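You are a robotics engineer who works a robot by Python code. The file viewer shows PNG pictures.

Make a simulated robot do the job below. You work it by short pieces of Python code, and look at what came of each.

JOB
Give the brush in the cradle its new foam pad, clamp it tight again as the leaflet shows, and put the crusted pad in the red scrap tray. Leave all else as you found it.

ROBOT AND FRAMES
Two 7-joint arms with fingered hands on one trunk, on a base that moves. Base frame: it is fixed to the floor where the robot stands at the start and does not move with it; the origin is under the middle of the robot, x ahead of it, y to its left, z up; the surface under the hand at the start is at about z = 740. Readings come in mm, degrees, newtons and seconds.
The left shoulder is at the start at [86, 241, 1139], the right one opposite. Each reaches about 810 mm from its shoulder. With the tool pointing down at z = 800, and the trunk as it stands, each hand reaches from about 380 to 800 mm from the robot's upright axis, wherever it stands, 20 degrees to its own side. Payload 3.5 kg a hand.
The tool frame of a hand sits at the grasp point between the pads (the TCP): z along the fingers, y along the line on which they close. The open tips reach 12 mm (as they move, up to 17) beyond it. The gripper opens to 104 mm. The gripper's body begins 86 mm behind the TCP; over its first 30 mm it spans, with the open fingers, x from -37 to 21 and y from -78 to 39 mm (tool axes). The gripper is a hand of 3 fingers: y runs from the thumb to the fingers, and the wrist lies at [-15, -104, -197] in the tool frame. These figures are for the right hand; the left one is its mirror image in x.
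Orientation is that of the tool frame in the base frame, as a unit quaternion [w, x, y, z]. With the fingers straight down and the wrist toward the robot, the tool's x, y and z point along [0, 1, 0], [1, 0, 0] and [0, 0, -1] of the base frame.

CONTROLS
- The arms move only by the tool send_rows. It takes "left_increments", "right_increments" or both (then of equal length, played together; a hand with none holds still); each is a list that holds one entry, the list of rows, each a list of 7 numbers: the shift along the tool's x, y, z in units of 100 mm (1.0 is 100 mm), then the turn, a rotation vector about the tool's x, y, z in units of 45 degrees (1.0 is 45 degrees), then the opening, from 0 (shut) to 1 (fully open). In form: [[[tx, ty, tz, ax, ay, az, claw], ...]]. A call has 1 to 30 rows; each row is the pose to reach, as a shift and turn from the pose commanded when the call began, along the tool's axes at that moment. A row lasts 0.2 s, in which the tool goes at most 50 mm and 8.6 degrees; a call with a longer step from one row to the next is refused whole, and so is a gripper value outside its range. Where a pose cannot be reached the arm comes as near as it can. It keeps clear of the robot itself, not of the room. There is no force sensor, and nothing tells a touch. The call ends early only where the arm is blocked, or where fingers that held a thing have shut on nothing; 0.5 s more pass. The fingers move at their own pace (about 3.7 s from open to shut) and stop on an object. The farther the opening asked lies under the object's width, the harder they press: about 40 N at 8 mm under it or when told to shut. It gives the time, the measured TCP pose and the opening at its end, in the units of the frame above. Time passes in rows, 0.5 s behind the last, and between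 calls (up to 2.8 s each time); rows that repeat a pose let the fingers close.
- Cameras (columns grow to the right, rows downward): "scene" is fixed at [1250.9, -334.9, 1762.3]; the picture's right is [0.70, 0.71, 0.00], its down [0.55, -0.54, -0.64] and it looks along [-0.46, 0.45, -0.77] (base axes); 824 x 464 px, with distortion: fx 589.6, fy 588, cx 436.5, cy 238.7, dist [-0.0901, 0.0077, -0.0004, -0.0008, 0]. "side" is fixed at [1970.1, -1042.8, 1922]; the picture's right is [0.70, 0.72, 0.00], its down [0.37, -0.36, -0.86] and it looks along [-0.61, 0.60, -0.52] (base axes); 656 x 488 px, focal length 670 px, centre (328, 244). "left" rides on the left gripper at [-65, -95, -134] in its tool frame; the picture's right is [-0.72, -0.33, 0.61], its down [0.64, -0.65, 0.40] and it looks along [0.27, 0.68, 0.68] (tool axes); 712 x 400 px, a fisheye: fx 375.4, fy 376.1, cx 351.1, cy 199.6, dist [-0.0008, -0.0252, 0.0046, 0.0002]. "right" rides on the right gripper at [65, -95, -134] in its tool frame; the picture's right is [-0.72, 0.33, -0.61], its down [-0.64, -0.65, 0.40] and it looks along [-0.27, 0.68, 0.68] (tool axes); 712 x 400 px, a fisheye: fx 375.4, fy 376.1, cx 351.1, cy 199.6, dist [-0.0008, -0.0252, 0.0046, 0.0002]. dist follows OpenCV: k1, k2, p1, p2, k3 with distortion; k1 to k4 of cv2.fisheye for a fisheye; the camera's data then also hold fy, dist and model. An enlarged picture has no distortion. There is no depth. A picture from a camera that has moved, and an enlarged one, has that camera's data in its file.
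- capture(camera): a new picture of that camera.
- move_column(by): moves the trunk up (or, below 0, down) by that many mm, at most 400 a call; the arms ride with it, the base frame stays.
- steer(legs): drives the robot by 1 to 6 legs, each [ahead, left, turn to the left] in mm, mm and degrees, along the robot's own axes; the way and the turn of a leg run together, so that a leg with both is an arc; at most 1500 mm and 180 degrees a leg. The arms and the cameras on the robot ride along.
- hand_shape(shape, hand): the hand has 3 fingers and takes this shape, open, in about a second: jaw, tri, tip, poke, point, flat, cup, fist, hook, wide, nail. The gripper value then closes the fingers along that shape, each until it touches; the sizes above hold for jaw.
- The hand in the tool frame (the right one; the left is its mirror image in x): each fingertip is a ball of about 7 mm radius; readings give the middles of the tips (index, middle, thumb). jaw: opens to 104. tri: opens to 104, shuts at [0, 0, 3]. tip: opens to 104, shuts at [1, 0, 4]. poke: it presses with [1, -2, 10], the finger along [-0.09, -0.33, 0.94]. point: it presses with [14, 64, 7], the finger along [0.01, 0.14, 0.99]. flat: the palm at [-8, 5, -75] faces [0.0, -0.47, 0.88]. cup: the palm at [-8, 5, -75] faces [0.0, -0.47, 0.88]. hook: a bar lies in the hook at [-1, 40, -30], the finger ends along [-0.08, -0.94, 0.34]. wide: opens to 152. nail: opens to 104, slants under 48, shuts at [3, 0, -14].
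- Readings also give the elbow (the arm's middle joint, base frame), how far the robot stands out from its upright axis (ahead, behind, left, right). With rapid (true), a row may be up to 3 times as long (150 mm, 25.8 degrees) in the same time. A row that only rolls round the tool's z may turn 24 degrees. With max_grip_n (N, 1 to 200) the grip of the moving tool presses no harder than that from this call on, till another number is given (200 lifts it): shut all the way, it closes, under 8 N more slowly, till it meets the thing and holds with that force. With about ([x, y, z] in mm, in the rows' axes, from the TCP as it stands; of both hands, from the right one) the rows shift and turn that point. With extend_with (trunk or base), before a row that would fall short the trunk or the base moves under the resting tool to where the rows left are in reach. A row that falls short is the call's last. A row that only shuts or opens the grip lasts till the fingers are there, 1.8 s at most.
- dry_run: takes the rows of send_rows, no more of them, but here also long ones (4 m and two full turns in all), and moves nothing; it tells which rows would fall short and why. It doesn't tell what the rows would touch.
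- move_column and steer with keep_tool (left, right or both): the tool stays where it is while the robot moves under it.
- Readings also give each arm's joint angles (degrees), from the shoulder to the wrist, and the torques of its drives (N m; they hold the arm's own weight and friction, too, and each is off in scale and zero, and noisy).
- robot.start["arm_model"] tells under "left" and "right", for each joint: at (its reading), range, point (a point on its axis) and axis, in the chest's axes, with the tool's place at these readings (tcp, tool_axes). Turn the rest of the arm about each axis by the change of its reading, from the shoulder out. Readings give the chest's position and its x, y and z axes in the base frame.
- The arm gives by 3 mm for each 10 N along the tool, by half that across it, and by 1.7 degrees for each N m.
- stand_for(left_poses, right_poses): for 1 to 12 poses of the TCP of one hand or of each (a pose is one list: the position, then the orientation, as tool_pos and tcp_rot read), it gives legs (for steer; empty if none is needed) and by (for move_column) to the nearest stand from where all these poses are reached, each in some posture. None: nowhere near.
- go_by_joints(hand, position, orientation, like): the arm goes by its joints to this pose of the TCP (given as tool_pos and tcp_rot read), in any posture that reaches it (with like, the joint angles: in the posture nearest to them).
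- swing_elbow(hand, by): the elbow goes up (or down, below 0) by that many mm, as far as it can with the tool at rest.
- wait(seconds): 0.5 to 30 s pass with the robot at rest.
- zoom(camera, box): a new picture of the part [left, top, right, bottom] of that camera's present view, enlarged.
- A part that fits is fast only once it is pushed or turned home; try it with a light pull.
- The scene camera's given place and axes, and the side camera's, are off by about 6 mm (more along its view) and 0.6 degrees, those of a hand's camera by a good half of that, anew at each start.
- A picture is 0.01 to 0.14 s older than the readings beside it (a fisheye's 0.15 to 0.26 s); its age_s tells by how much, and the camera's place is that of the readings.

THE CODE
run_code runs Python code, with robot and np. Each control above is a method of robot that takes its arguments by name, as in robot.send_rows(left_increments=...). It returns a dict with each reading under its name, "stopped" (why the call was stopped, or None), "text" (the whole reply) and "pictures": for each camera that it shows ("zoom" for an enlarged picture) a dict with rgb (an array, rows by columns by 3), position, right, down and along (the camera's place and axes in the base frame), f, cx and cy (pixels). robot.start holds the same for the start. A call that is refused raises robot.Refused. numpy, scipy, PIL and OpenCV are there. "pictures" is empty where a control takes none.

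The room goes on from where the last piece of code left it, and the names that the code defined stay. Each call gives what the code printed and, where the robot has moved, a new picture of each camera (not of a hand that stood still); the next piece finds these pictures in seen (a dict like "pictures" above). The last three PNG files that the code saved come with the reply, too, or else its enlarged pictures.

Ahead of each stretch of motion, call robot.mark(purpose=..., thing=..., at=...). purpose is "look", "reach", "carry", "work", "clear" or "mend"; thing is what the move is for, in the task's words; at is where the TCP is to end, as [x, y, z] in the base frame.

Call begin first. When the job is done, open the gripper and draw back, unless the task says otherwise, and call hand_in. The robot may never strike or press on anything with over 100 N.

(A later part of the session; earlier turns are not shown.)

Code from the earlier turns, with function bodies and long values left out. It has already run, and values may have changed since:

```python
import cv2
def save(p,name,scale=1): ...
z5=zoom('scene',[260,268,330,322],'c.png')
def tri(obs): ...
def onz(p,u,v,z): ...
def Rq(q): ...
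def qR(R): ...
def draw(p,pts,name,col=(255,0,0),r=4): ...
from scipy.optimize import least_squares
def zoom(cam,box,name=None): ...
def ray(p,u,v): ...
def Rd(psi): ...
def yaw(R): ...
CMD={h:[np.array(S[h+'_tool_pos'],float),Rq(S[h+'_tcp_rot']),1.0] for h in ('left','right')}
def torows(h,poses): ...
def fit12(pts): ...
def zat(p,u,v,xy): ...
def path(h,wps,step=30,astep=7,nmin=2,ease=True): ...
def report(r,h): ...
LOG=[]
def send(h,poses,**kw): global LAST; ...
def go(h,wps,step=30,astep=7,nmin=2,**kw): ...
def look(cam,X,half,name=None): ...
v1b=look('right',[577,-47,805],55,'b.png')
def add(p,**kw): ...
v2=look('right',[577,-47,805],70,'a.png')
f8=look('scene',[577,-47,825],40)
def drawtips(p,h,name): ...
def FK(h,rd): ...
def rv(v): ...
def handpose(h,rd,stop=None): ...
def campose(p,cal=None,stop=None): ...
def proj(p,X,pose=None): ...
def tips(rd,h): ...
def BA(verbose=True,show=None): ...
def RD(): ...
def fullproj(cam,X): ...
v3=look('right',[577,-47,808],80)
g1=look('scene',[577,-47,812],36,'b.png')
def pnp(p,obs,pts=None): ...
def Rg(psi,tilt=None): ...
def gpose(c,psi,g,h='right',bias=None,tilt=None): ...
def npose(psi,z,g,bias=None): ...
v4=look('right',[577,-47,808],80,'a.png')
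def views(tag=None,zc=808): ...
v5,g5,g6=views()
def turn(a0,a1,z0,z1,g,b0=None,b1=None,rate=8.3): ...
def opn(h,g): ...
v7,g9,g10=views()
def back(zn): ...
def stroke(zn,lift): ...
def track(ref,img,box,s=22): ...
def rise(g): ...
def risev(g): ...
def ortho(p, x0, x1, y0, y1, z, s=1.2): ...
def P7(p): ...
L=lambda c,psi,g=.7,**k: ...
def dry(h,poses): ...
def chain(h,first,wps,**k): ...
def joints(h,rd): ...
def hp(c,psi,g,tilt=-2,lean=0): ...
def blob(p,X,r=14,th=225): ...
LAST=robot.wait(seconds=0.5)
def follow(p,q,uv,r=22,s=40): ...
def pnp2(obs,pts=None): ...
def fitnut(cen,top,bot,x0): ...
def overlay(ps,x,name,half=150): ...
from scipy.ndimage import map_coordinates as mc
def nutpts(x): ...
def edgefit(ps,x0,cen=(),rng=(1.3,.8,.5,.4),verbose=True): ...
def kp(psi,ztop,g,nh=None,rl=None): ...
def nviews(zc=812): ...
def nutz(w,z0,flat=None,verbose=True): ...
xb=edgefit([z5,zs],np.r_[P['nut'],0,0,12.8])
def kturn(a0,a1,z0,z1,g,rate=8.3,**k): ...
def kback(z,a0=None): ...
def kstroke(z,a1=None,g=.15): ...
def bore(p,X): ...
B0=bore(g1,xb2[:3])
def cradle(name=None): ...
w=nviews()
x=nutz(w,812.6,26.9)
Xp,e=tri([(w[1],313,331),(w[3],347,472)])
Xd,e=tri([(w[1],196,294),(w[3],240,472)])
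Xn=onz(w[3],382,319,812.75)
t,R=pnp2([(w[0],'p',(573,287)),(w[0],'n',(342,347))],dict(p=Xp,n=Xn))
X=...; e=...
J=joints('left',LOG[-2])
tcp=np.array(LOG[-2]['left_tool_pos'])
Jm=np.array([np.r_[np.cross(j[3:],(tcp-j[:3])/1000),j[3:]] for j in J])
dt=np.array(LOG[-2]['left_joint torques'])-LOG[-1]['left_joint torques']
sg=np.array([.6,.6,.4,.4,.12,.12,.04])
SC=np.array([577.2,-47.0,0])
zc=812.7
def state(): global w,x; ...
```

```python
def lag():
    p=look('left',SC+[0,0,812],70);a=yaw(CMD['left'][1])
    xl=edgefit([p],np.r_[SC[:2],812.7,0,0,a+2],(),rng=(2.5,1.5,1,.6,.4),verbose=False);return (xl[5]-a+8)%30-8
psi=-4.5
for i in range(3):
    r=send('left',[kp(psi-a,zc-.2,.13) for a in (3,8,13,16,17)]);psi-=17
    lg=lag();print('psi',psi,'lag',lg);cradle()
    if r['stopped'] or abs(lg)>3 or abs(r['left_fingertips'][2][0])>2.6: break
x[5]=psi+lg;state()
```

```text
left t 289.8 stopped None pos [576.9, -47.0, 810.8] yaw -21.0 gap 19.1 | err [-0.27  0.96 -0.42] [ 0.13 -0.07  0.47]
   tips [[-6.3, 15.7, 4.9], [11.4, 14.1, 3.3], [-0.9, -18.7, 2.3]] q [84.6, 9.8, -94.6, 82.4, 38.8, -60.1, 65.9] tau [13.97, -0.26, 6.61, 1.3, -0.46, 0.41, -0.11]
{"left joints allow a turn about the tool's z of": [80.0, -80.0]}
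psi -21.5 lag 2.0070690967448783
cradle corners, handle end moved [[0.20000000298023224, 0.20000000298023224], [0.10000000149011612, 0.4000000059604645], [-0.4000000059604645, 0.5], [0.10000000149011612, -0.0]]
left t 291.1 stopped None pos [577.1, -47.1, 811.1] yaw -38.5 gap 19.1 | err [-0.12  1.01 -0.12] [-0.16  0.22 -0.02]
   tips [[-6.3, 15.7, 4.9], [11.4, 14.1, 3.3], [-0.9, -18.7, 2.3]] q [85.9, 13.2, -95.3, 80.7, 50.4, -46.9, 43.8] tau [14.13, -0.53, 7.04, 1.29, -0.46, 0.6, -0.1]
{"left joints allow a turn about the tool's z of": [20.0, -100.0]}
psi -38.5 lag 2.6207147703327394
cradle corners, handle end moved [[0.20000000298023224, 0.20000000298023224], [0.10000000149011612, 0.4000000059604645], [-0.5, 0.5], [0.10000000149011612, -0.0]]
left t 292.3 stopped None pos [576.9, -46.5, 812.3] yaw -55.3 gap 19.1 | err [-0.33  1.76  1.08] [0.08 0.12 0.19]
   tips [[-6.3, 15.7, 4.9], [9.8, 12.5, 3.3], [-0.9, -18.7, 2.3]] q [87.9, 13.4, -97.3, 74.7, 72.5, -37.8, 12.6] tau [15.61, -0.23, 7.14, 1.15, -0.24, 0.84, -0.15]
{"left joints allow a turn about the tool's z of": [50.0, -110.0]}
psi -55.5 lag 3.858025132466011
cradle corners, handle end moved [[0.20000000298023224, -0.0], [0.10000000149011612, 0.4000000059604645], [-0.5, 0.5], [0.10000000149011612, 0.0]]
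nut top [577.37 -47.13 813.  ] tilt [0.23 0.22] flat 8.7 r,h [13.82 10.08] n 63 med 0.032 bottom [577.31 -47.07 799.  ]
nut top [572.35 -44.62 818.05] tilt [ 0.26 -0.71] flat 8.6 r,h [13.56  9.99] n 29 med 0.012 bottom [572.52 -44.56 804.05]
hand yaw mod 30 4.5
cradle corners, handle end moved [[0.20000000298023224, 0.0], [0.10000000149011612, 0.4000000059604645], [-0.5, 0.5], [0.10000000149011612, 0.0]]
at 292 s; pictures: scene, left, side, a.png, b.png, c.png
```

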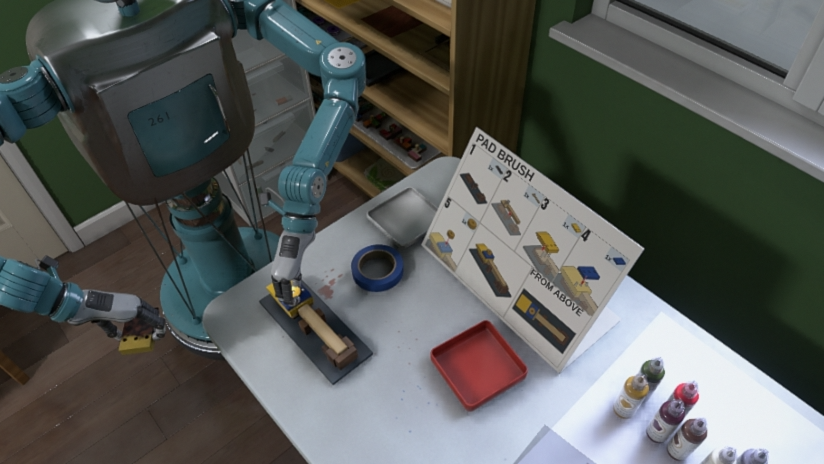

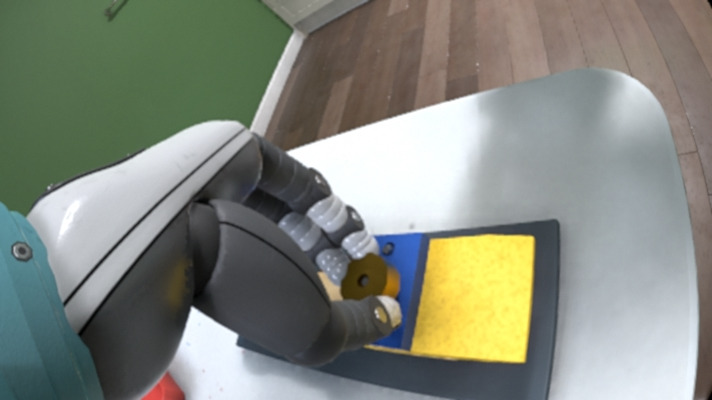

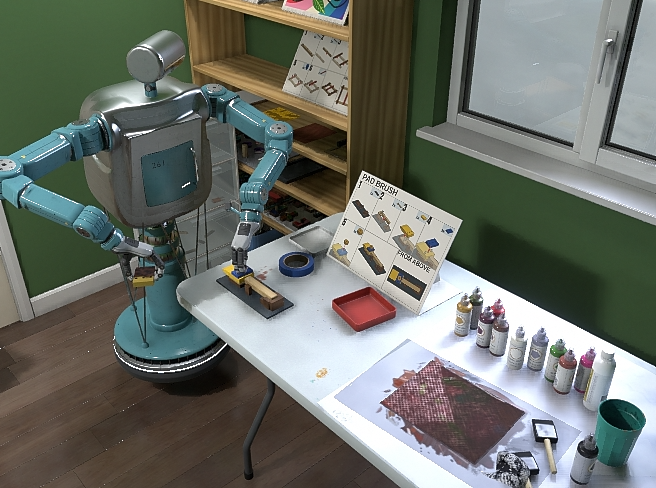

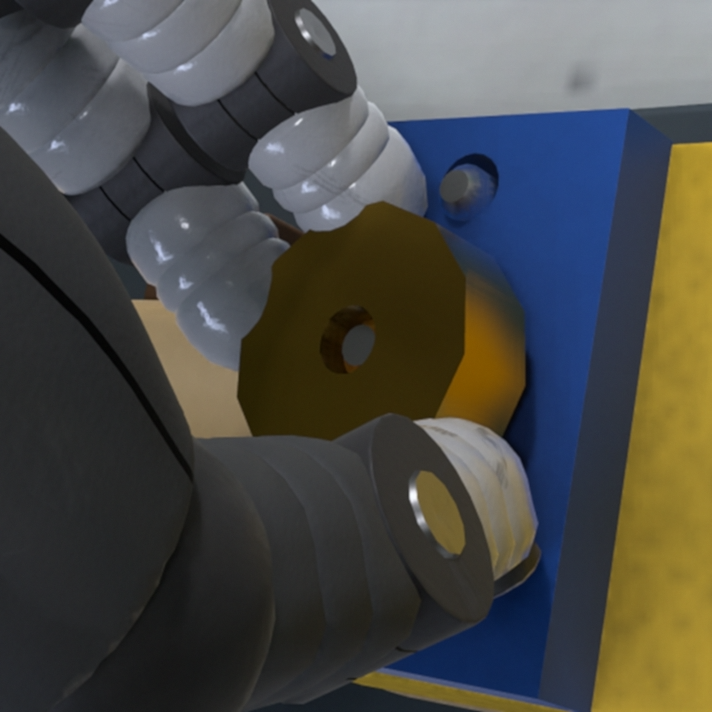

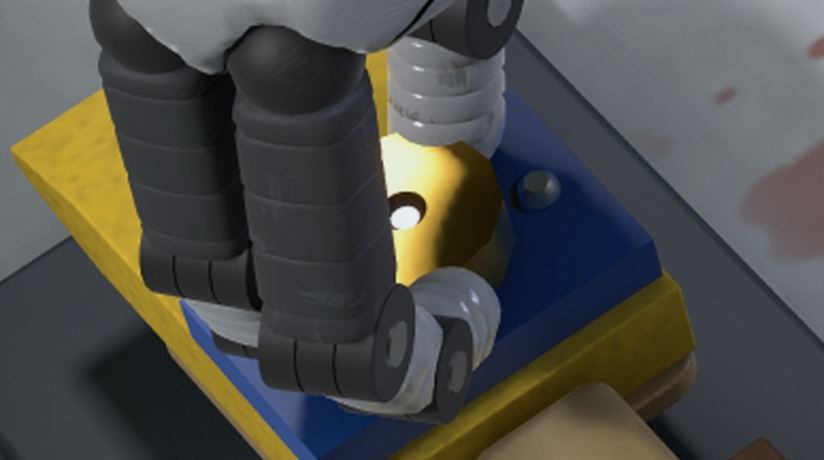

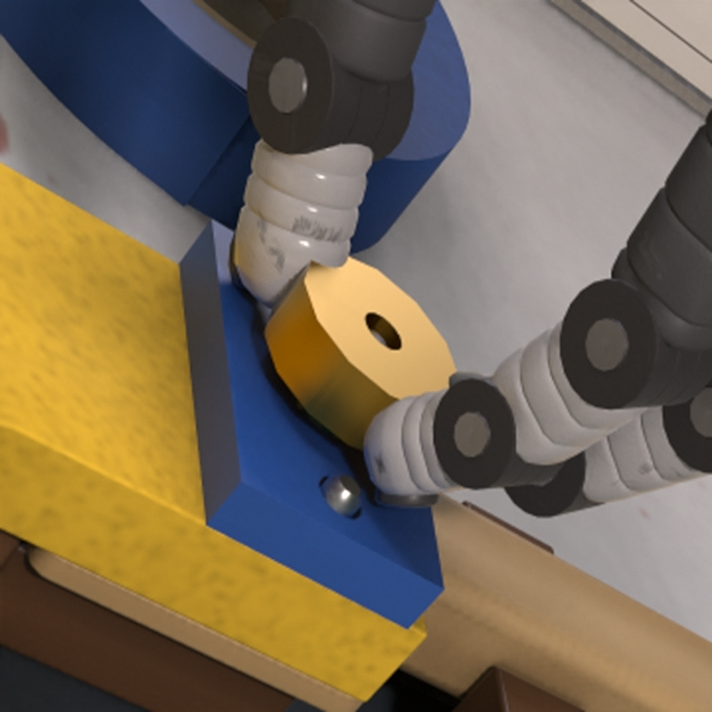

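```python
l0=lg
for i in range(2):
    r=send('left',[kp(psi-a,zc,.13) for a in (3,8,12,14)]);psi-=14
    lg=lag();print('psi',psi,'lag',lg);cradle()
    if r['stopped'] or abs(lg-l0)>3.5 or abs(r['left_fingertips'][2][0])>2.8: break
    l0=lg
x[5]=psi+lg;state()
```

```text
left t 293.6 stopped None pos [576.8, -46.6, 812.8] yaw -69.1 gap 18.9 | err [-0.4   1.79  1.38] [-0.06  0.19  0.36]
   tips [[-6.3, 15.7, 4.9], [9.8, 12.5, 3.3], [-0.9, -18.7, 2.3]] q [85.3, 12.1, -91.8, 66.9, 90.9, -41.1, -19.6] tau [15.39, -1.33, 6.15, 1.6, 0.0, 0.93, -0.09]
{"left joints allow a turn about the tool's z of": [30.0, -10.0]}
psi -69.5 lag 7.350613961688033
cradle corners, handle end moved [[0.30000001192092896, -0.4000000059604645], [0.10000000149011612, 0.4000000059604645], [-0.5, 0.5], [0.0, 0.0]]
left t 294.6 stopped None pos [577.0, -46.5, 811.9] yaw -83.0 gap 18.4 | err [-0.14  2.    0.48] [0.09 0.65 0.48]
   tips [[-6.3, 15.7, 4.9], [9.8, 12.5, 3.3], [-4.1, -17.2, 2.0]] q [82.7, 7.7, -84.6, 55.1, 102.4, -51.9, -47.0] tau [14.97, -1.47, 5.11, 1.72, 0.14, 0.49, -0.4]
{"left joints allow a turn about the tool's z of": [20.0, -20.0]}
psi -83.5 lag 10.212803461781874
cradle corners, handle end moved [[0.0, -0.5], [0.10000000149011612, 0.4000000059604645], [-0.4000000059604645, 0.5], [0.10000000149011612, -0.0]]
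nut top [577.46 -46.53 813.27] tilt [-0.41  0.56] flat 19.4 r,h [14.07 10.05] n 92 med 0.057 bottom [577.32 -46.63 799.27]
nut top [574.5  -44.11 815.22] tilt [-1.65  0.37] flat 16.7 r,h [13.53 10.02] n 24 med 0.020 bottom [574.41 -44.51 801.22]
hand yaw mod 30 6.5
cradle corners, handle end moved [[0.0, -0.5], [0.10000000149011612, 0.4000000059604645], [-0.4000000059604645, 0.5], [0.10000000149011612, -0.0]]
at 295 s; pictures: scene, left, side, a.png, b.png, c.png
```

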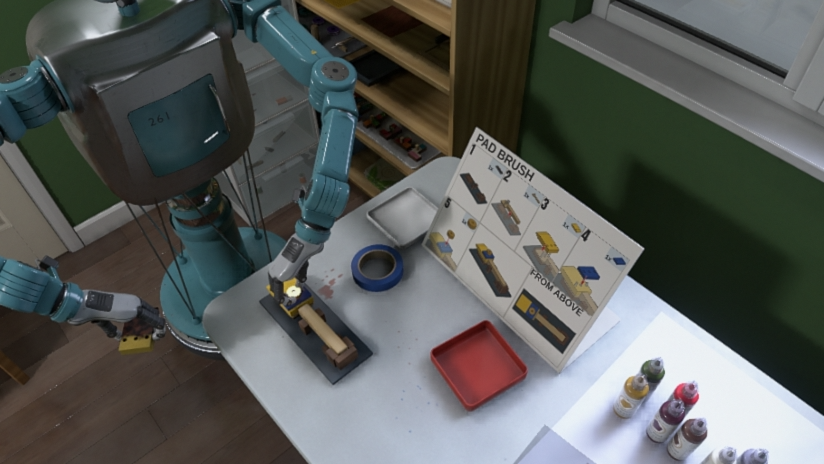

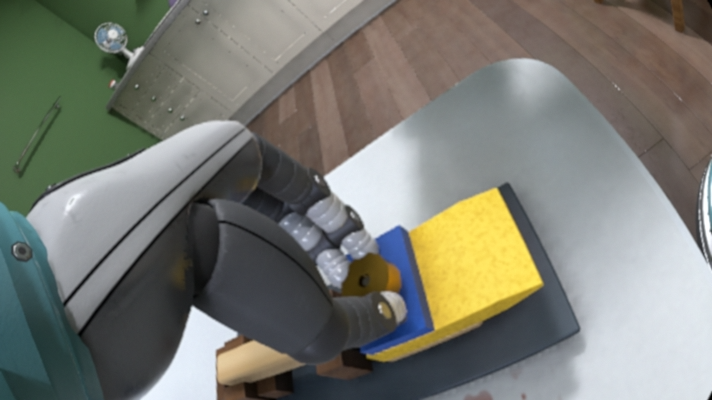

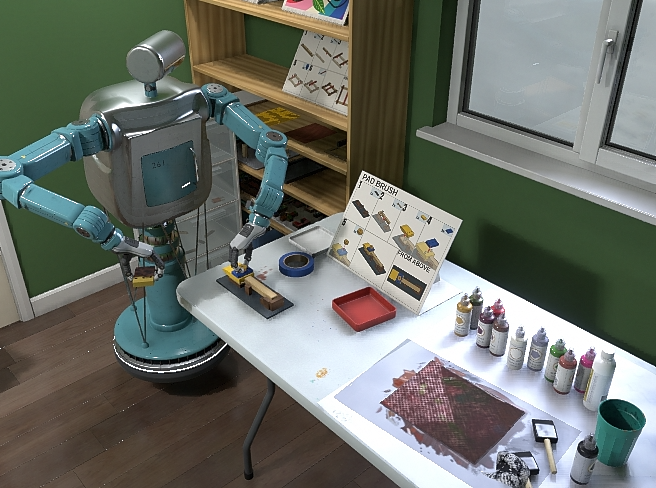

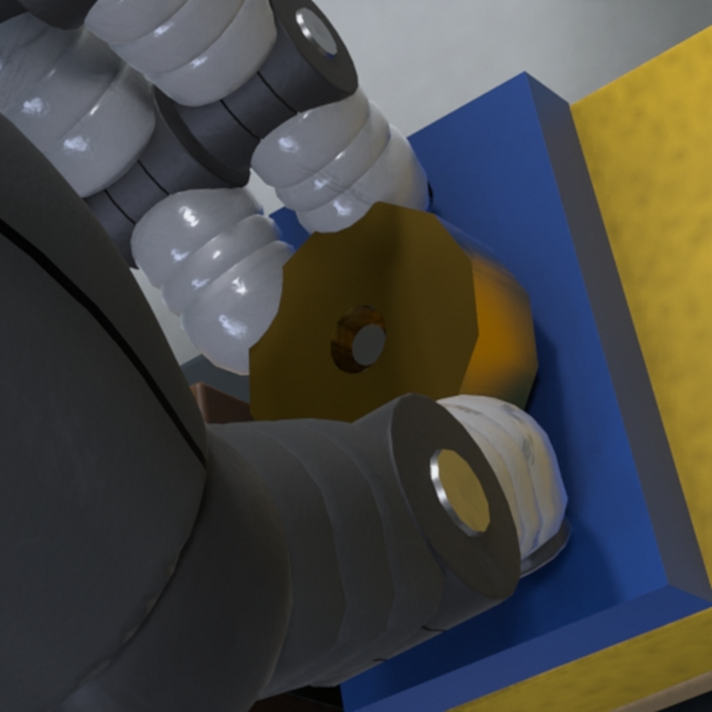

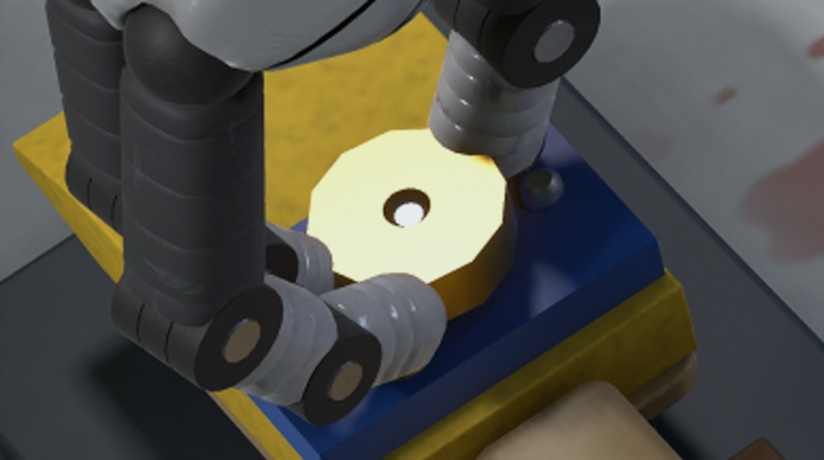

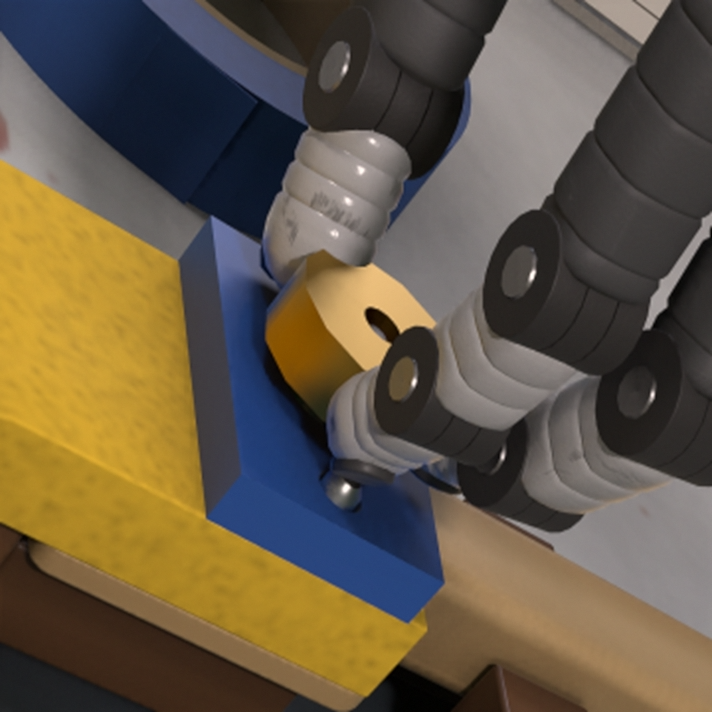

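```python
print('depth vs start',bore(w[1],x[:3])-B0,'baselines',bore(z5,xb[:3])-B0,bore(f8,xb[:3])-B0)
r=send('left',[opn('left',.35)]+kturn(psi,-40.6,zc+1.2,zc,.35)+[kp(-40.6,zc,.32)])
def flat():
    global w
    w=nviews();save(w[3],'c.png')
    a=edgefit([w[1],w[2],w[3]],np.r_[SC[:2],813,0,0,x[5]],(),rng=(1.2,.8,.5,.4),verbose=False);b=edgefit([w[0]],np.r_[SC[:2],812.7,0,0,x[5]],(),rng=(2.5,1.5,1,.6,.4),verbose=False)
    print('flat fixed/right %.1f left %.1f'%(a[5]%30,b[5]%30),a[:5]);return a
x=flat()
r=send('left',[kp(-40.6,zc,.13)]+[kp(-40.6-a,zc-.2,.13) for a in (3,7,11,13,13.5)],max_grip_n=26)
x=flat();cradle()
```

```text
depth vs start -0.1549445780447729 baselines -0.08757737091194429 -0.09068947338159994
left t 298.1 stopped None pos [577.8, -46.6, 809.7] yaw -40.8 gap 32.7 | err [ 0.57  1.53 -1.72] [ 0.25  0.23 -0.22]
   tips [[-6.4, 23.9, 4.0], [10.6, 22.7, 3.9], [-0.7, -23.3, 2.7]] q [89.8, 12.7, -100.7, 79.9, 54.8, -42.7, 43.1] tau [13.07, -1.12, 5.71, 0.73, -0.27, 0.6, 0.02]
{"left joints allow a turn about the tool's z of": [10.0, -100.0]}
flat fixed/right 19.7 left 19.3 [577.15 -47.09 813.08   0.44   0.02]
left t 300.1 stopped None pos [577.4, -46.8, 809.9] yaw -53.7 gap 18.1 | err [ 0.17  1.45 -1.32] [0.02 0.26 0.35]
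   tips [[-4.7, 17.1, 4.1], [11.3, 14.1, 3.1], [-3.5, -17.2, 3.0]] q [90.4, 13.3, -101.1, 75.6, 72.2, -35.7, 17.3] tau [14.49, -0.39, 6.88, 0.16, -0.25, 1.12, -0.16]
{"left joints allow a turn about the tool's z of": [0.0, -110.0]}
flat fixed/right 19.1 left 17.9 [577.26 -47.61 812.78   0.36   0.56]
cradle corners, handle end moved [[0.20000000298023224, 0.0], [0.10000000149011612, 0.4000000059604645], [-0.5, 0.5], [0.10000000149011612, 0.10000000149011612]]
at 300 s; pictures: scene, left, side, a.png, b.png, c.png
```

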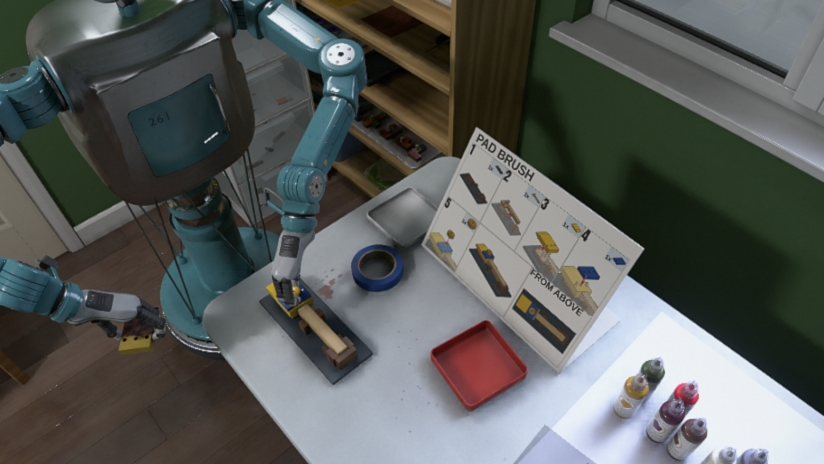

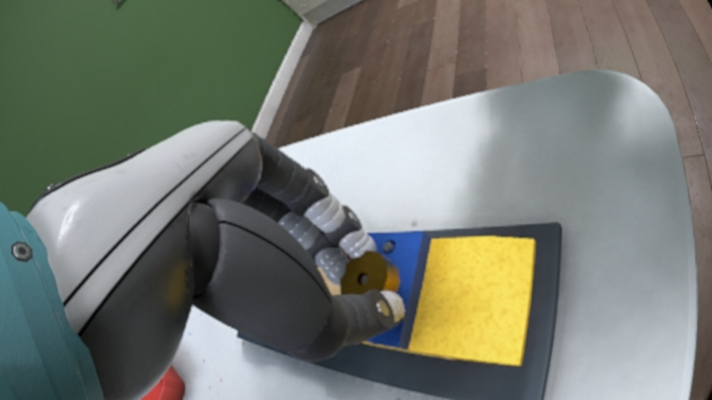

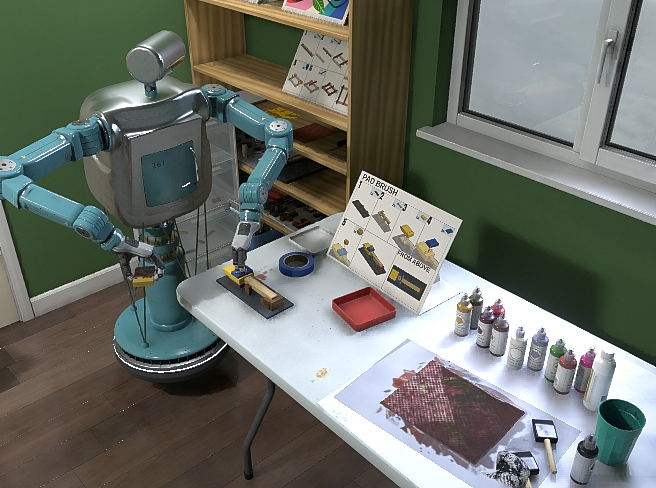

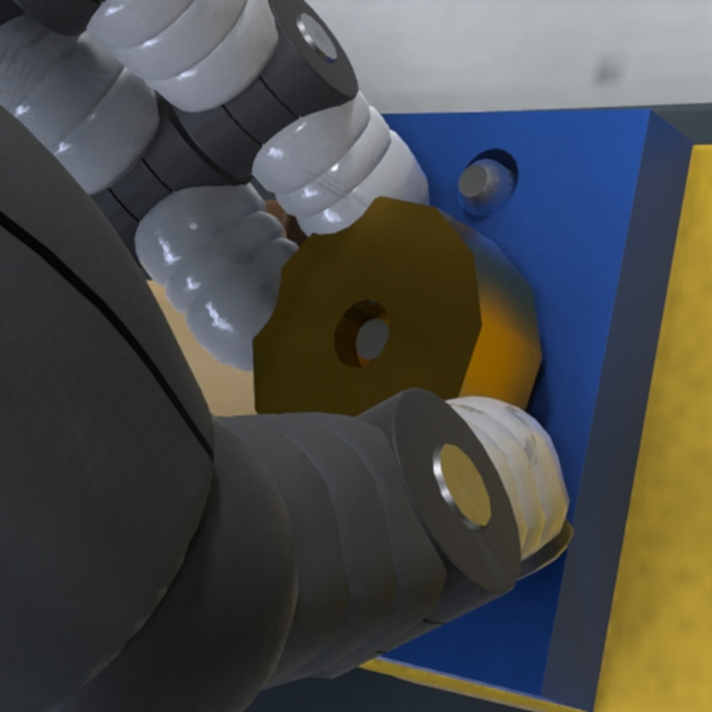

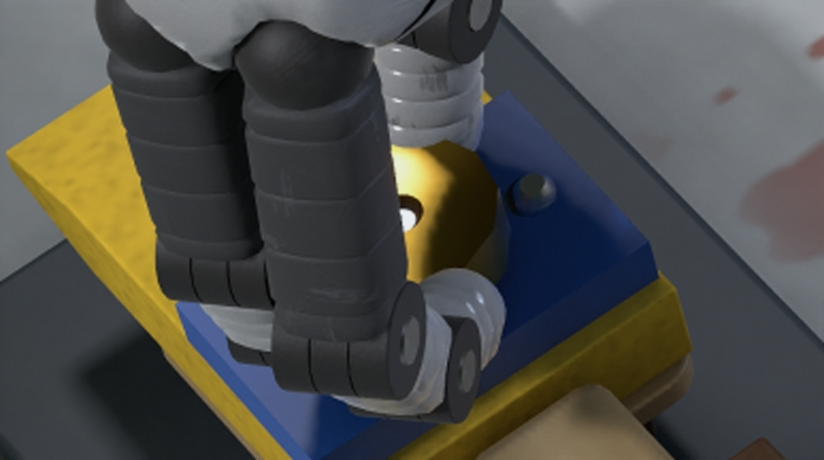

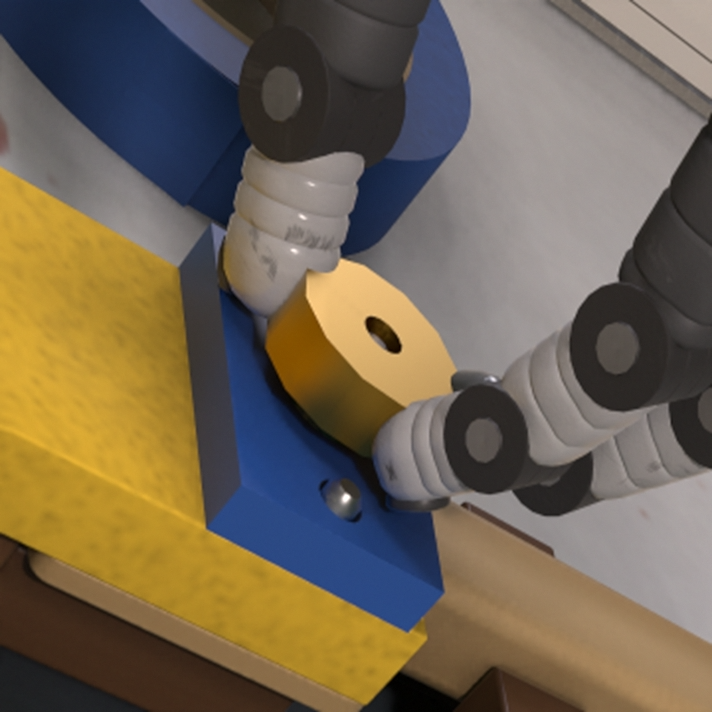

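```python
def depthfit(p,X0,name=None):
    im=cv2.GaussianBlur(p['rgb'].astype(np.float32),(0,0),.7);X=np.array(X0,float);s=p['f']/np.linalg.norm(X-campose(p)[0])
    a=np.radians(np.arange(0,360,7.5));E=np.c_[np.cos(a),np.sin(a),0*a]
    def circ(c,r,w,keep):
        pts=[]
        for e in E:
            if not keep(c+e*r): continue
            rs=np.arange(r-w,r+w,.02);uv=proj(p,c+rs[:,None]*e)
            v=np.stack([mc(im[...,k],[uv[:,1],uv[:,0]],order=1) for k in range(3)],-1);g=np.linalg.norm(v[12:]-v[:-12],axis=1)
            g=np.clip(g-.6*g.max(),0,None);pts.append((c+e*(rs[6:-6]*g).sum()/g.sum())[:2])
        pts=np.array(pts);f=least_squares(lambda q:np.linalg.norm(pts-q[:2],axis=1)-q[2],[*c[:2],r],loss='cauchy',f_scale=.05);return f.x,len(pts)
    r=3.1
    for w_ in (.8,.5,.4): q,n=circ(X,r,w_,lambda P_:True);X[:2]=q[:2];r=q[2]
    C=X-[0,0,2.1];r2=1.9;keep=lambda P_:np.linalg.norm(onz(p,*proj(p,P_),X[2])-X)<r-.45
    for w_ in (.6,.45,.35): q,n=circ(C,r2,w_,keep);C[:2]=q[:2];r2=q[2]
    Z=zat(p,*proj(p,C),X[:2]);return 'r %.2f r2 %.2f n %d depth %.3f lateral %.2f'%(r,r2,n,X[2]-Z[2],np.linalg.norm(Z[:2]-X[:2]))
for n,p,uv in (('v1b',v1b,(397,308)),('v2',v2,(424,323)),('v3',v3,(396,319)),('v4',v4,(397,317)),('z5',z5,(394,201)),('f8',f8,(421,271)),('g1',g1,(410,225)),('v5 +40deg',v5,(399,332)),('v7 +180deg',v7,(393,333)),('now',w[0],(362,334))):
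    print(n,depthfit(p,onz(p,*uv,812.8)))
for i in range(3):
    p=look('left',SC+[0,0,812],58+3*i);print('now',depthfit(p,onz(w[0],362,334,812.8)))
```

```text
v1b r 3.27 r2 2.04 n 31 depth 1.963 lateral 0.00
v2 r 3.29 r2 2.02 n 31 depth 1.917 lateral 0.01
v3 r 3.27 r2 2.05 n 27 depth 1.878 lateral 0.01
v4 r 3.36 r2 2.06 n 27 depth 1.816 lateral 0.03
z5 r 3.27 r2 2.06 n 29 depth 1.799 lateral 0.02
f8 r 3.28 r2 2.03 n 29 depth 1.816 lateral 0.01
g1 r 3.28 r2 2.02 n 29 depth 1.820 lateral 0.03
v5 +40deg r 3.32 r2 2.05 n 25 depth 1.961 lateral 0.00
v7 +180deg r 3.30 r2 3.32 n 14 depth 4.200 lateral 0.38
now r 3.30 r2 2.02 n 28 depth 1.720 lateral 0.00
now r 3.29 r2 2.01 n 28 depth 1.719 lateral 0.00
now r 3.28 r2 2.01 n 28 depth 1.721 lateral 0.02
now r 3.28 r2 2.01 n 28 depth 1.721 lateral 0.01
at 300 s; pictures: 460_zoom.png, 461_zoom.png, 462_zoom.png
```

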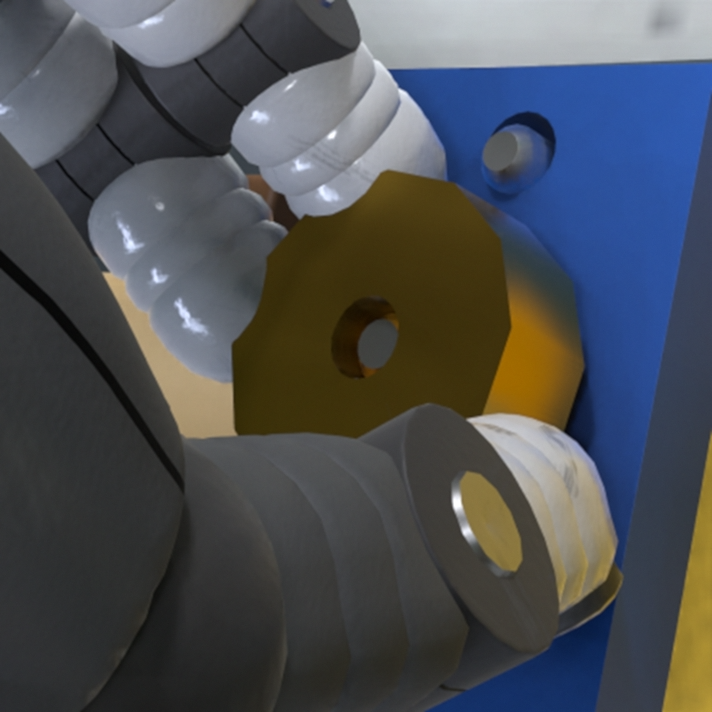

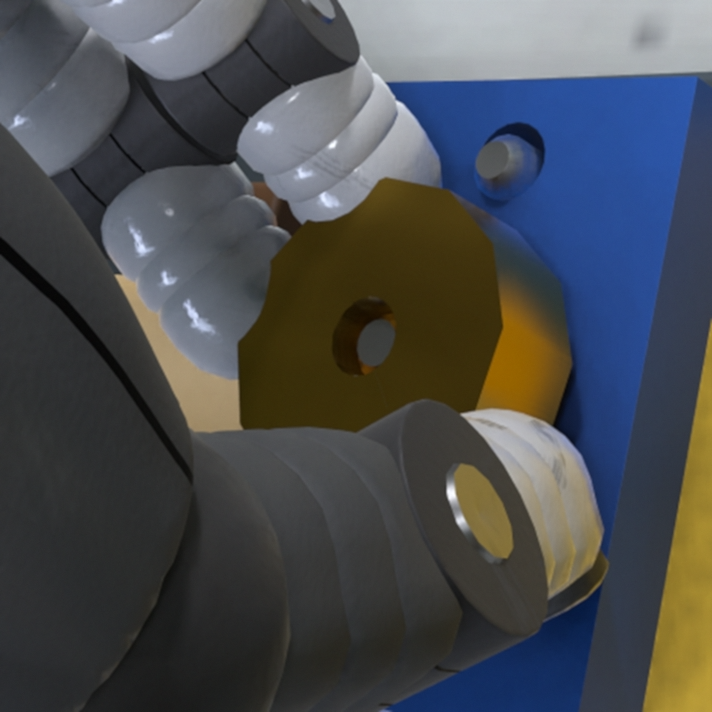

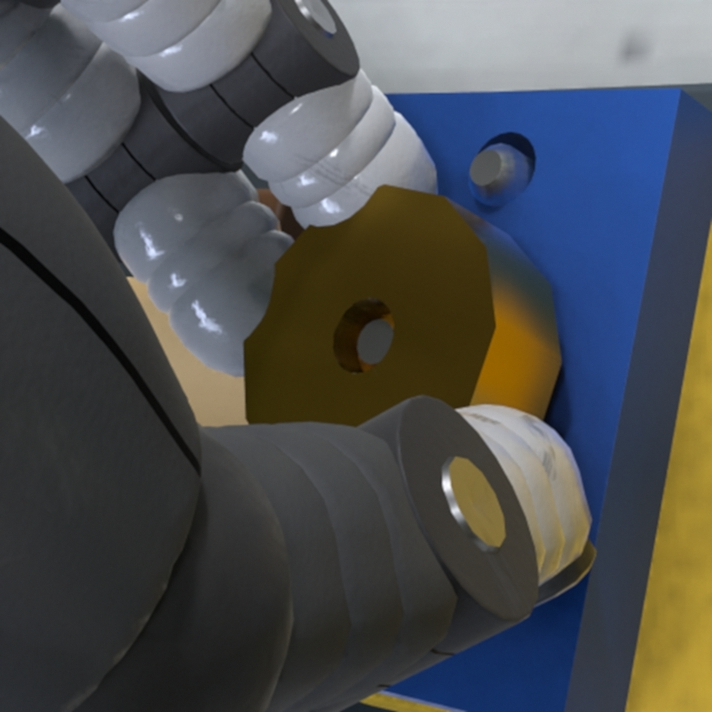

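```python
psi=yaw(CMD['left'][1])
robot.mark(purpose='clear',thing='thumb nut',at=[430,170,905])
rows=chain('left',[opn('left',.38),kp(psi,zc+6,.40),kp(psi,zc+20,.44)],[L([555,-15,880],-48,.6),L([430,170,905],-25,.8)],step=32)
r=dry('left',rows);assert 'every' in r['text']
send('left',rows)
e1=zoom('scene',[250,260,385,390],'a.png');e2=zoom('scene',[200,0,560,250],'b.png');e3=zoom('side',[90,100,430,400],'c.png')
for p in (e1,e2,e3): p['rd']=RD()
e4=zoom('scene',[260,268,330,322]);e4['rd']=RD();e5=zoom('side',[218,255,268,292]);e5['rd']=RD()
xf=edgefit([e4,e5],np.r_[577,-47.4,812.5,0,0,19]);print(depthfit(e4,xf[:3]));cradle()
```

```text
every row is in reach
left t 304.2 stopped None pos [426.9, 169.1, 907.4] yaw -25.0 gap 84.0 | err [-1.15  0.   -0.16] [-0.02 -0.23 -0.  ]
   tips [[-5.7, 49.0, 4.3], [10.8, 49.7, 4.8], [0.3, -50.3, 2.8]] q [101.4, 63.4, -101.2, 141.8, 45.2, -62.0, 65.3] tau [8.15, -0.82, 5.27, 0.65, -0.34, 0.27, -0.06]
{"left joints allow a turn about the tool's z of": [230.0, -100.0]}
nut top [576.56 -47.46 812.29] tilt [-0.15 -0.22] flat 19.1 r,h [14.1  10.05] n 81 med 0.046 bottom [576.61 -47.49 798.29]
r 3.28 r2 2.02 n 31 depth 1.699 lateral 0.02
cradle corners, handle end moved [[0.20000000298023224, 0.20000000298023224], [0.10000000149011612, 0.4000000059604645], [-0.5, 0.5], [0.10000000149011612, 0.0]]
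at 304 s; pictures: scene, left, side, a.png, b.png, c.png
```

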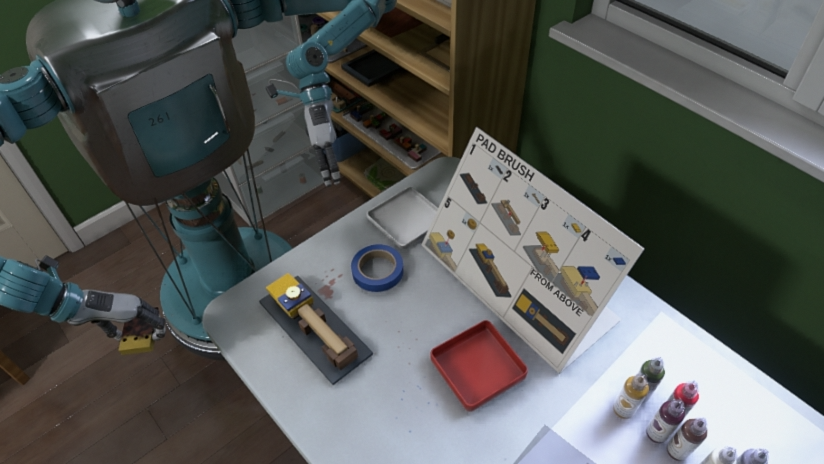

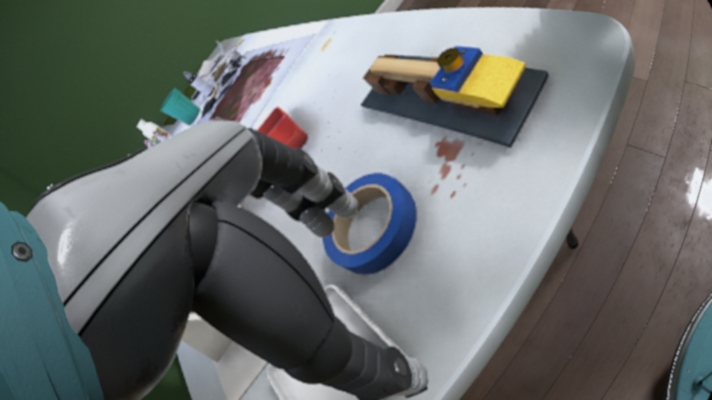

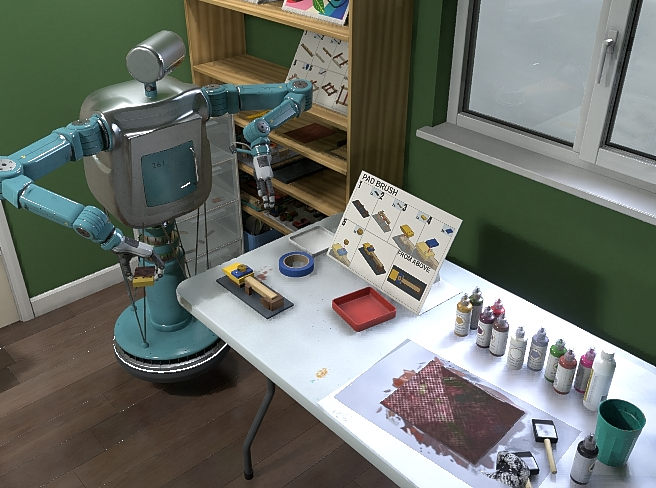

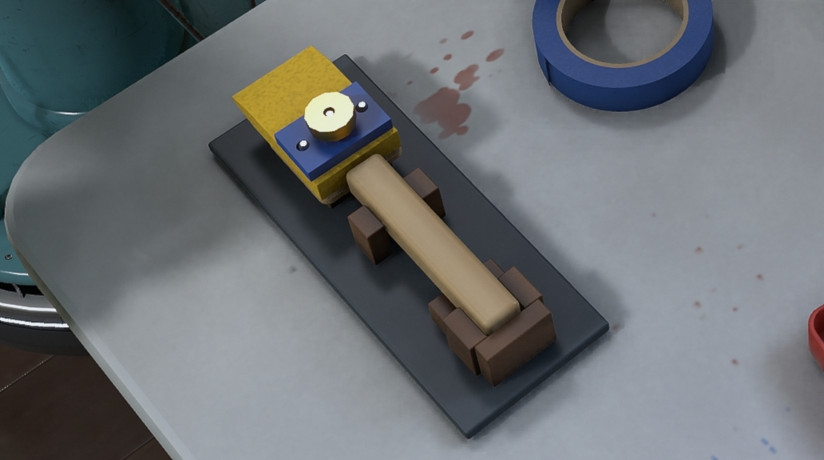

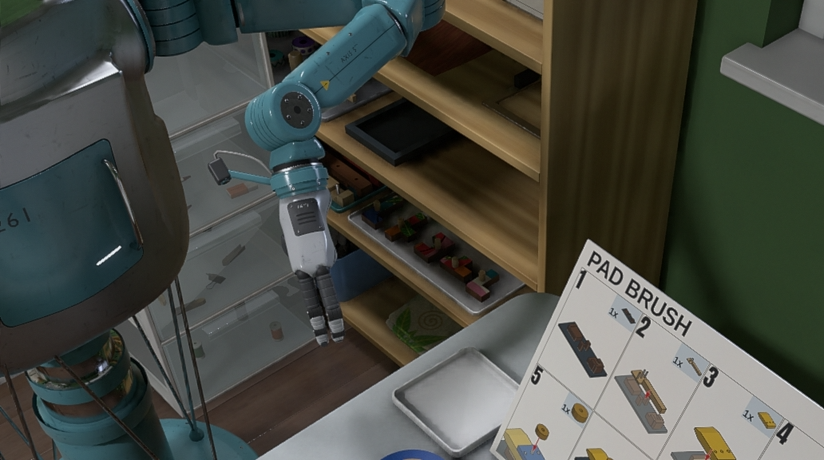

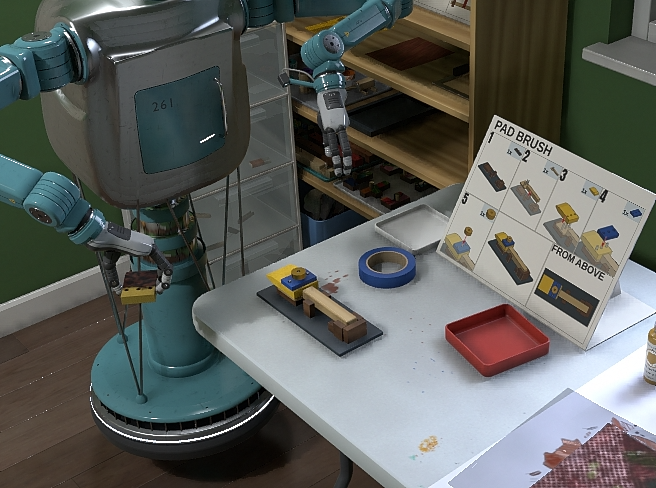

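```python
for n,a_,b_ in (('shelf corner',(541,178),(470,120)),('shelf corner2',(542,74),(471,47)),('black tray',(394,165),(372,137)),('drawer',(274,86),(288,92))): print(n,tri([(e2,*a_),(e3,*b_)]))
print('drawer foot',onz(e2,186,412,0),onz(e2,330,330,0))
print(LAST['text'])
def after(pts,a,l,th):
    t=np.radians(th);d=np.array([a*np.sin(t)-l*(1-np.cos(t)),a*(1-np.cos(t))+l*np.sin(t),0])/t;return np.array(pts)@rv([0,0,th]).T+d
pts=np.vstack([joints('left',LAST)[[1,3,5],:3],LAST['left_tool_pos'],joints('right',LAST)[[1,3,5],:3],LAST['right_tool_pos']])
for leg in ((120,0,42),(160,0,32),(145,0,36)):
    print(leg)
    for f in (.5,1): print(after(pts,leg[0]*f,leg[1]*f,leg[2]*f).round().tolist())
    sh=after(pts,*leg)[4];wr=gpose([920,110,752],22,0,tilt=-2);wr=wr[0]+wr[1]@[-15,-104,-197];print('wrist distance',np.linalg.norm(wr-sh))
J=joints('left',[l for l in LOG if l['t']==183.0][0]);print('wrist distance at elbow 26 deg',np.linalg.norm(J[5,:3]-J[1,:3]))
```

```text
shelf corner (array([342.64, 646.85, 812.92]), array([0.64, 0.64]))
shelf corner2 (array([ 379.57,  606.01, 1017.94]), array([1.77, 1.77]))
black tray (array([-76.55, 695.24, 603.91]), array([2.4, 2.4]))
drawer (array([-405.73,  668.08,  639.68]), array([1.03, 1.03]))
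drawer foot [-388.77  274.79   -0.  ] [-367.9  671.5    0. ]
t: 304.2
left_tool_pos: [426.9, 169.1, 907.4]
left_tcp_rot: [0.027, 0.843, 0.537, 0.018]
left_finger_gap: 84.0
left_shape: jaw
left_fingertips: [[-5.7, 49.0, 4.3], [10.8, 49.7, 4.8], [0.3, -50.3, 2.8]]
left_joint angles: [101.4, 63.4, -101.2, 141.8, 45.2, -62.0, 65.3]
left_joint torques: [8.15, -0.82, 5.27, 0.65, -0.34, 0.27, -0.06]
left_elbow: [241.1, 497.3, 1136.3]
right_tool_pos: [487.2, -319.9, 862.2]
right_tcp_rot: [0.003, 0.3, 0.954, 0.018]
right_finger_gap: 50.5
right_shape: jaw
right_fingertips: [[5.9, 31.7, 3.5], [-10.6, 31.6, 2.9], [0.7, -34.8, 2.8]]
right_joint angles: [104.1, 75.1, -110.0, 104.0, 112.1, -40.5, -40.1]
right_joint torques: [7.75, -0.37, 5.53, -0.46, 0.41, 0.34, 0.1]
right_elbow: [191.1, -523.3, 1134.0]
left joints allow a turn about the tool's z of: [230.0, -100.0]
trunk travel left (down, up): [-237.0, 518.0]
robot x, y, heading: [1.8, -2.4, 0.1]
stands out: [541.0, 240.0, 561.0, 591.0]
chest position: [66.9, -0.1, 1142.0]
chest axes: [[0.9829, -0.0001, -0.1843], [0.0001, 1.0, 0.0], [0.1843, 0.0, 0.9829]]
(120, 0, 42)
[[53.0, 266.0, 1138.0], [111.0, 564.0, 1135.0], [282.0, 345.0, 1098.0], [397.0, 322.0, 907.0], [226.0, -183.0, 1138.0], [425.0, -411.0, 1135.0], [618.0, -225.0, 1055.0], [628.0, -113.0, 862.0]]
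[[13.0, 279.0, 1138.0], [-40.0, 577.0, 1135.0], [198.0, 434.0, 1098.0], [314.0, 453.0, 907.0], [335.0, -79.0, 1138.0], [602.0, -221.0, 1135.0], [716.0, 23.0, 1055.0], [686.0, 130.0, 862.0]]
wrist distance 541.2244874638063
(160, 0, 32)
[[96.0, 266.0, 1138.0], [179.0, 557.0, 1135.0], [331.0, 325.0, 1098.0], [443.0, 291.0, 907.0], [228.0, -196.0, 1138.0], [407.0, -441.0, 1135.0], [615.0, -272.0, 1055.0], [635.0, -162.0, 862.0]]
[[98.0, 293.0, 1138.0], [98.0, 596.0, 1135.0], [307.0, 414.0, 1098.0], [424.0, 413.0, 907.0], [353.0, -115.0, 1138.0], [592.0, -301.0, 1135.0], [745.0, -81.0, 1055.0], [735.0, 30.0, 862.0]]
wrist distance 535.5383203957067
(145, 0, 36)
[[79.0, 267.0, 1138.0], [153.0, 561.0, 1135.0], [312.0, 334.0, 1098.0], [425.0, 304.0, 907.0], [228.0, -191.0, 1138.0], [415.0, -429.0, 1135.0], [617.0, -253.0, 1055.0], [634.0, -142.0, 862.0]]
[[64.0, 289.0, 1138.0], [43.0, 592.0, 1135.0], [265.0, 425.0, 1098.0], [382.0, 432.0, 907.0], [347.0, -100.0, 1138.0], [598.0, -269.0, 1135.0], [736.0, -39.0, 1055.0], [718.0, 72.0, 862.0]]
wrist distance 535.9310836548891
wrist distance at elbow 26 deg 578.2824465419184
at 304 s; pictures: none, as the robot has not moved
```

```python
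e6=zoom('right',[0,0,170,170],'a.png');e6['rd']=RD()
e7=zoom('scene',[400,0,500,140],'b.png');e7['rd']=RD();e8=zoom('side',[300,100,400,230],'c.png');e8['rd']=RD()
```

```text
at 304 s; pictures: a.png, b.png, c.png
```

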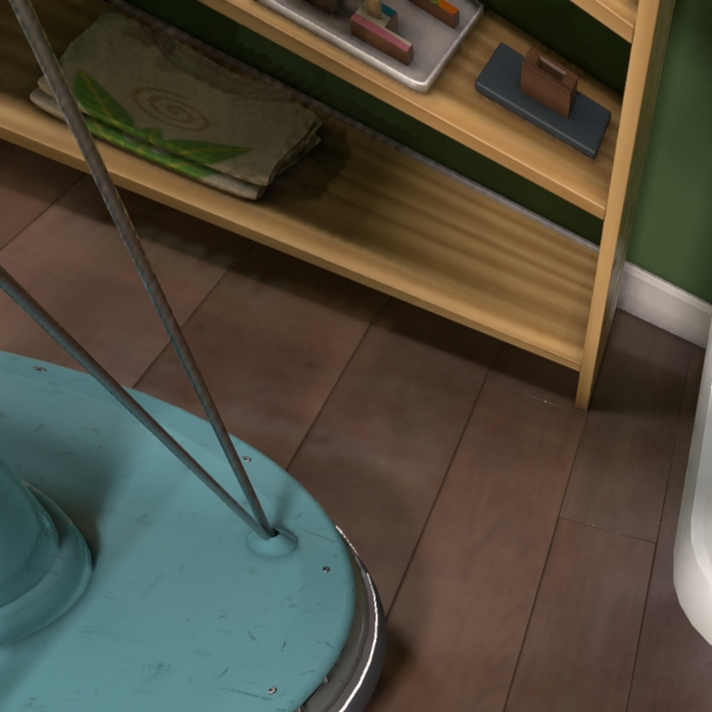

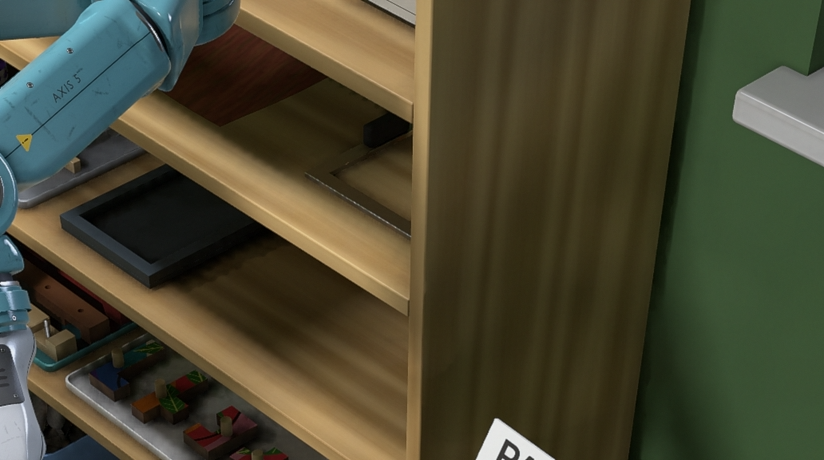

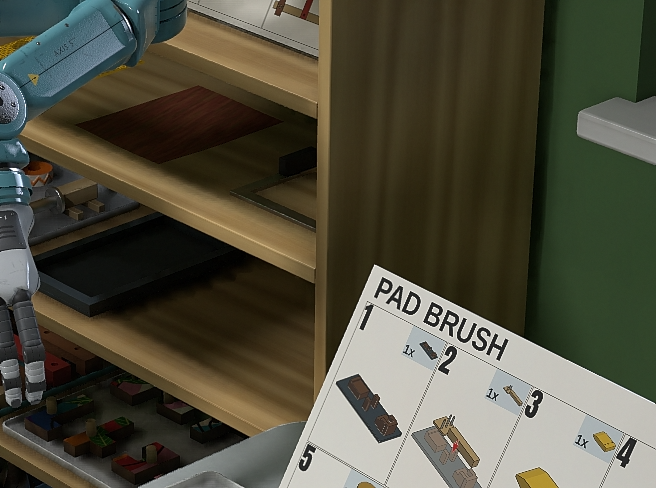

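```python
ft=onz(e6,576,406,0);print('foot',ft)
zz=zat(e6,579,371,ft[:2])[2];print(zz,onz(e6,0,138,zz))
c1=tri([(e7,408,315),(e8,314,282)]);c2=tri([(e7,412,121),(e8,317,118)]);print(c1,c2)
print(onz(e7,112,128,c1[0][2]),onz(e8,25,145,c1[0][2]))
for leg in ((130,-45,36),(150,-60,34),(170,-70,30),(175,-60,28),(160,-80,34)):
    ys=[after(pts,leg[0]*f,leg[1]*f,leg[2]*f)[1].round().tolist() for f in (.33,.66,1)]
    A=after(pts,*leg);wr=gpose([920,110,752],25,0,tilt=-2);wr=wr[0]+wr[1]@[-15,-104,-197]
    print(leg,'base',after([[0,0,0]],*leg)[0].round(),'elbow',ys,'left hand',A[3].round(),'right hand',A[7].round(),'wrist distance %.0f'%np.linalg.norm(wr-A[4]))
```

```text
foot [339.68 649.47   0.  ]
81.64185229989323 [-212.63  665.32   81.64]
(array([342.74, 641.81, 809.07]), array([0.18, 0.18])) (array([339.67, 645.04, 986.06]), array([0.44, 0.44]))
[-58.73 654.91 809.07] [-143.64  663.76  809.07]
(130, -45, 36) base [135.  -3.   0.] elbow [[183.0, 527.0, 1135.0], [115.0, 543.0, 1135.0], [43.0, 545.0, 1135.0]] left hand [381. 385. 907.] right hand [717.  25. 862.] wrist distance 552
(150, -60, 34) base [159. -13.   0.] elbow [[197.0, 521.0, 1135.0], [143.0, 535.0, 1135.0], [85.0, 537.0, 1135.0]] left hand [418. 366. 907.] right hand [741.  -6. 862.] wrist distance 544
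(170, -70, 30) base [180. -23.   0.] elbow [[216.0, 514.0, 1135.0], [182.0, 526.0, 1135.0], [145.0, 531.0, 1135.0]] left hand [465. 337. 907.] right hand [762. -57. 862.] wrist distance 545
(175, -60, 28) base [182. -16.   0.] elbow [[223.0, 516.0, 1135.0], [196.0, 530.0, 1135.0], [167.0, 539.0, 1135.0]] left hand [480. 334. 907.] right hand [763. -69. 862.] wrist distance 547
(160, -80, 34) base [174. -29.   0.] elbow [[201.0, 515.0, 1135.0], [152.0, 523.0, 1135.0], [100.0, 521.0, 1135.0]] left hand [433. 350. 907.] right hand [757. -22. 862.] wrist distance 537
at 304 s; pictures: none, as the robot has not moved
```

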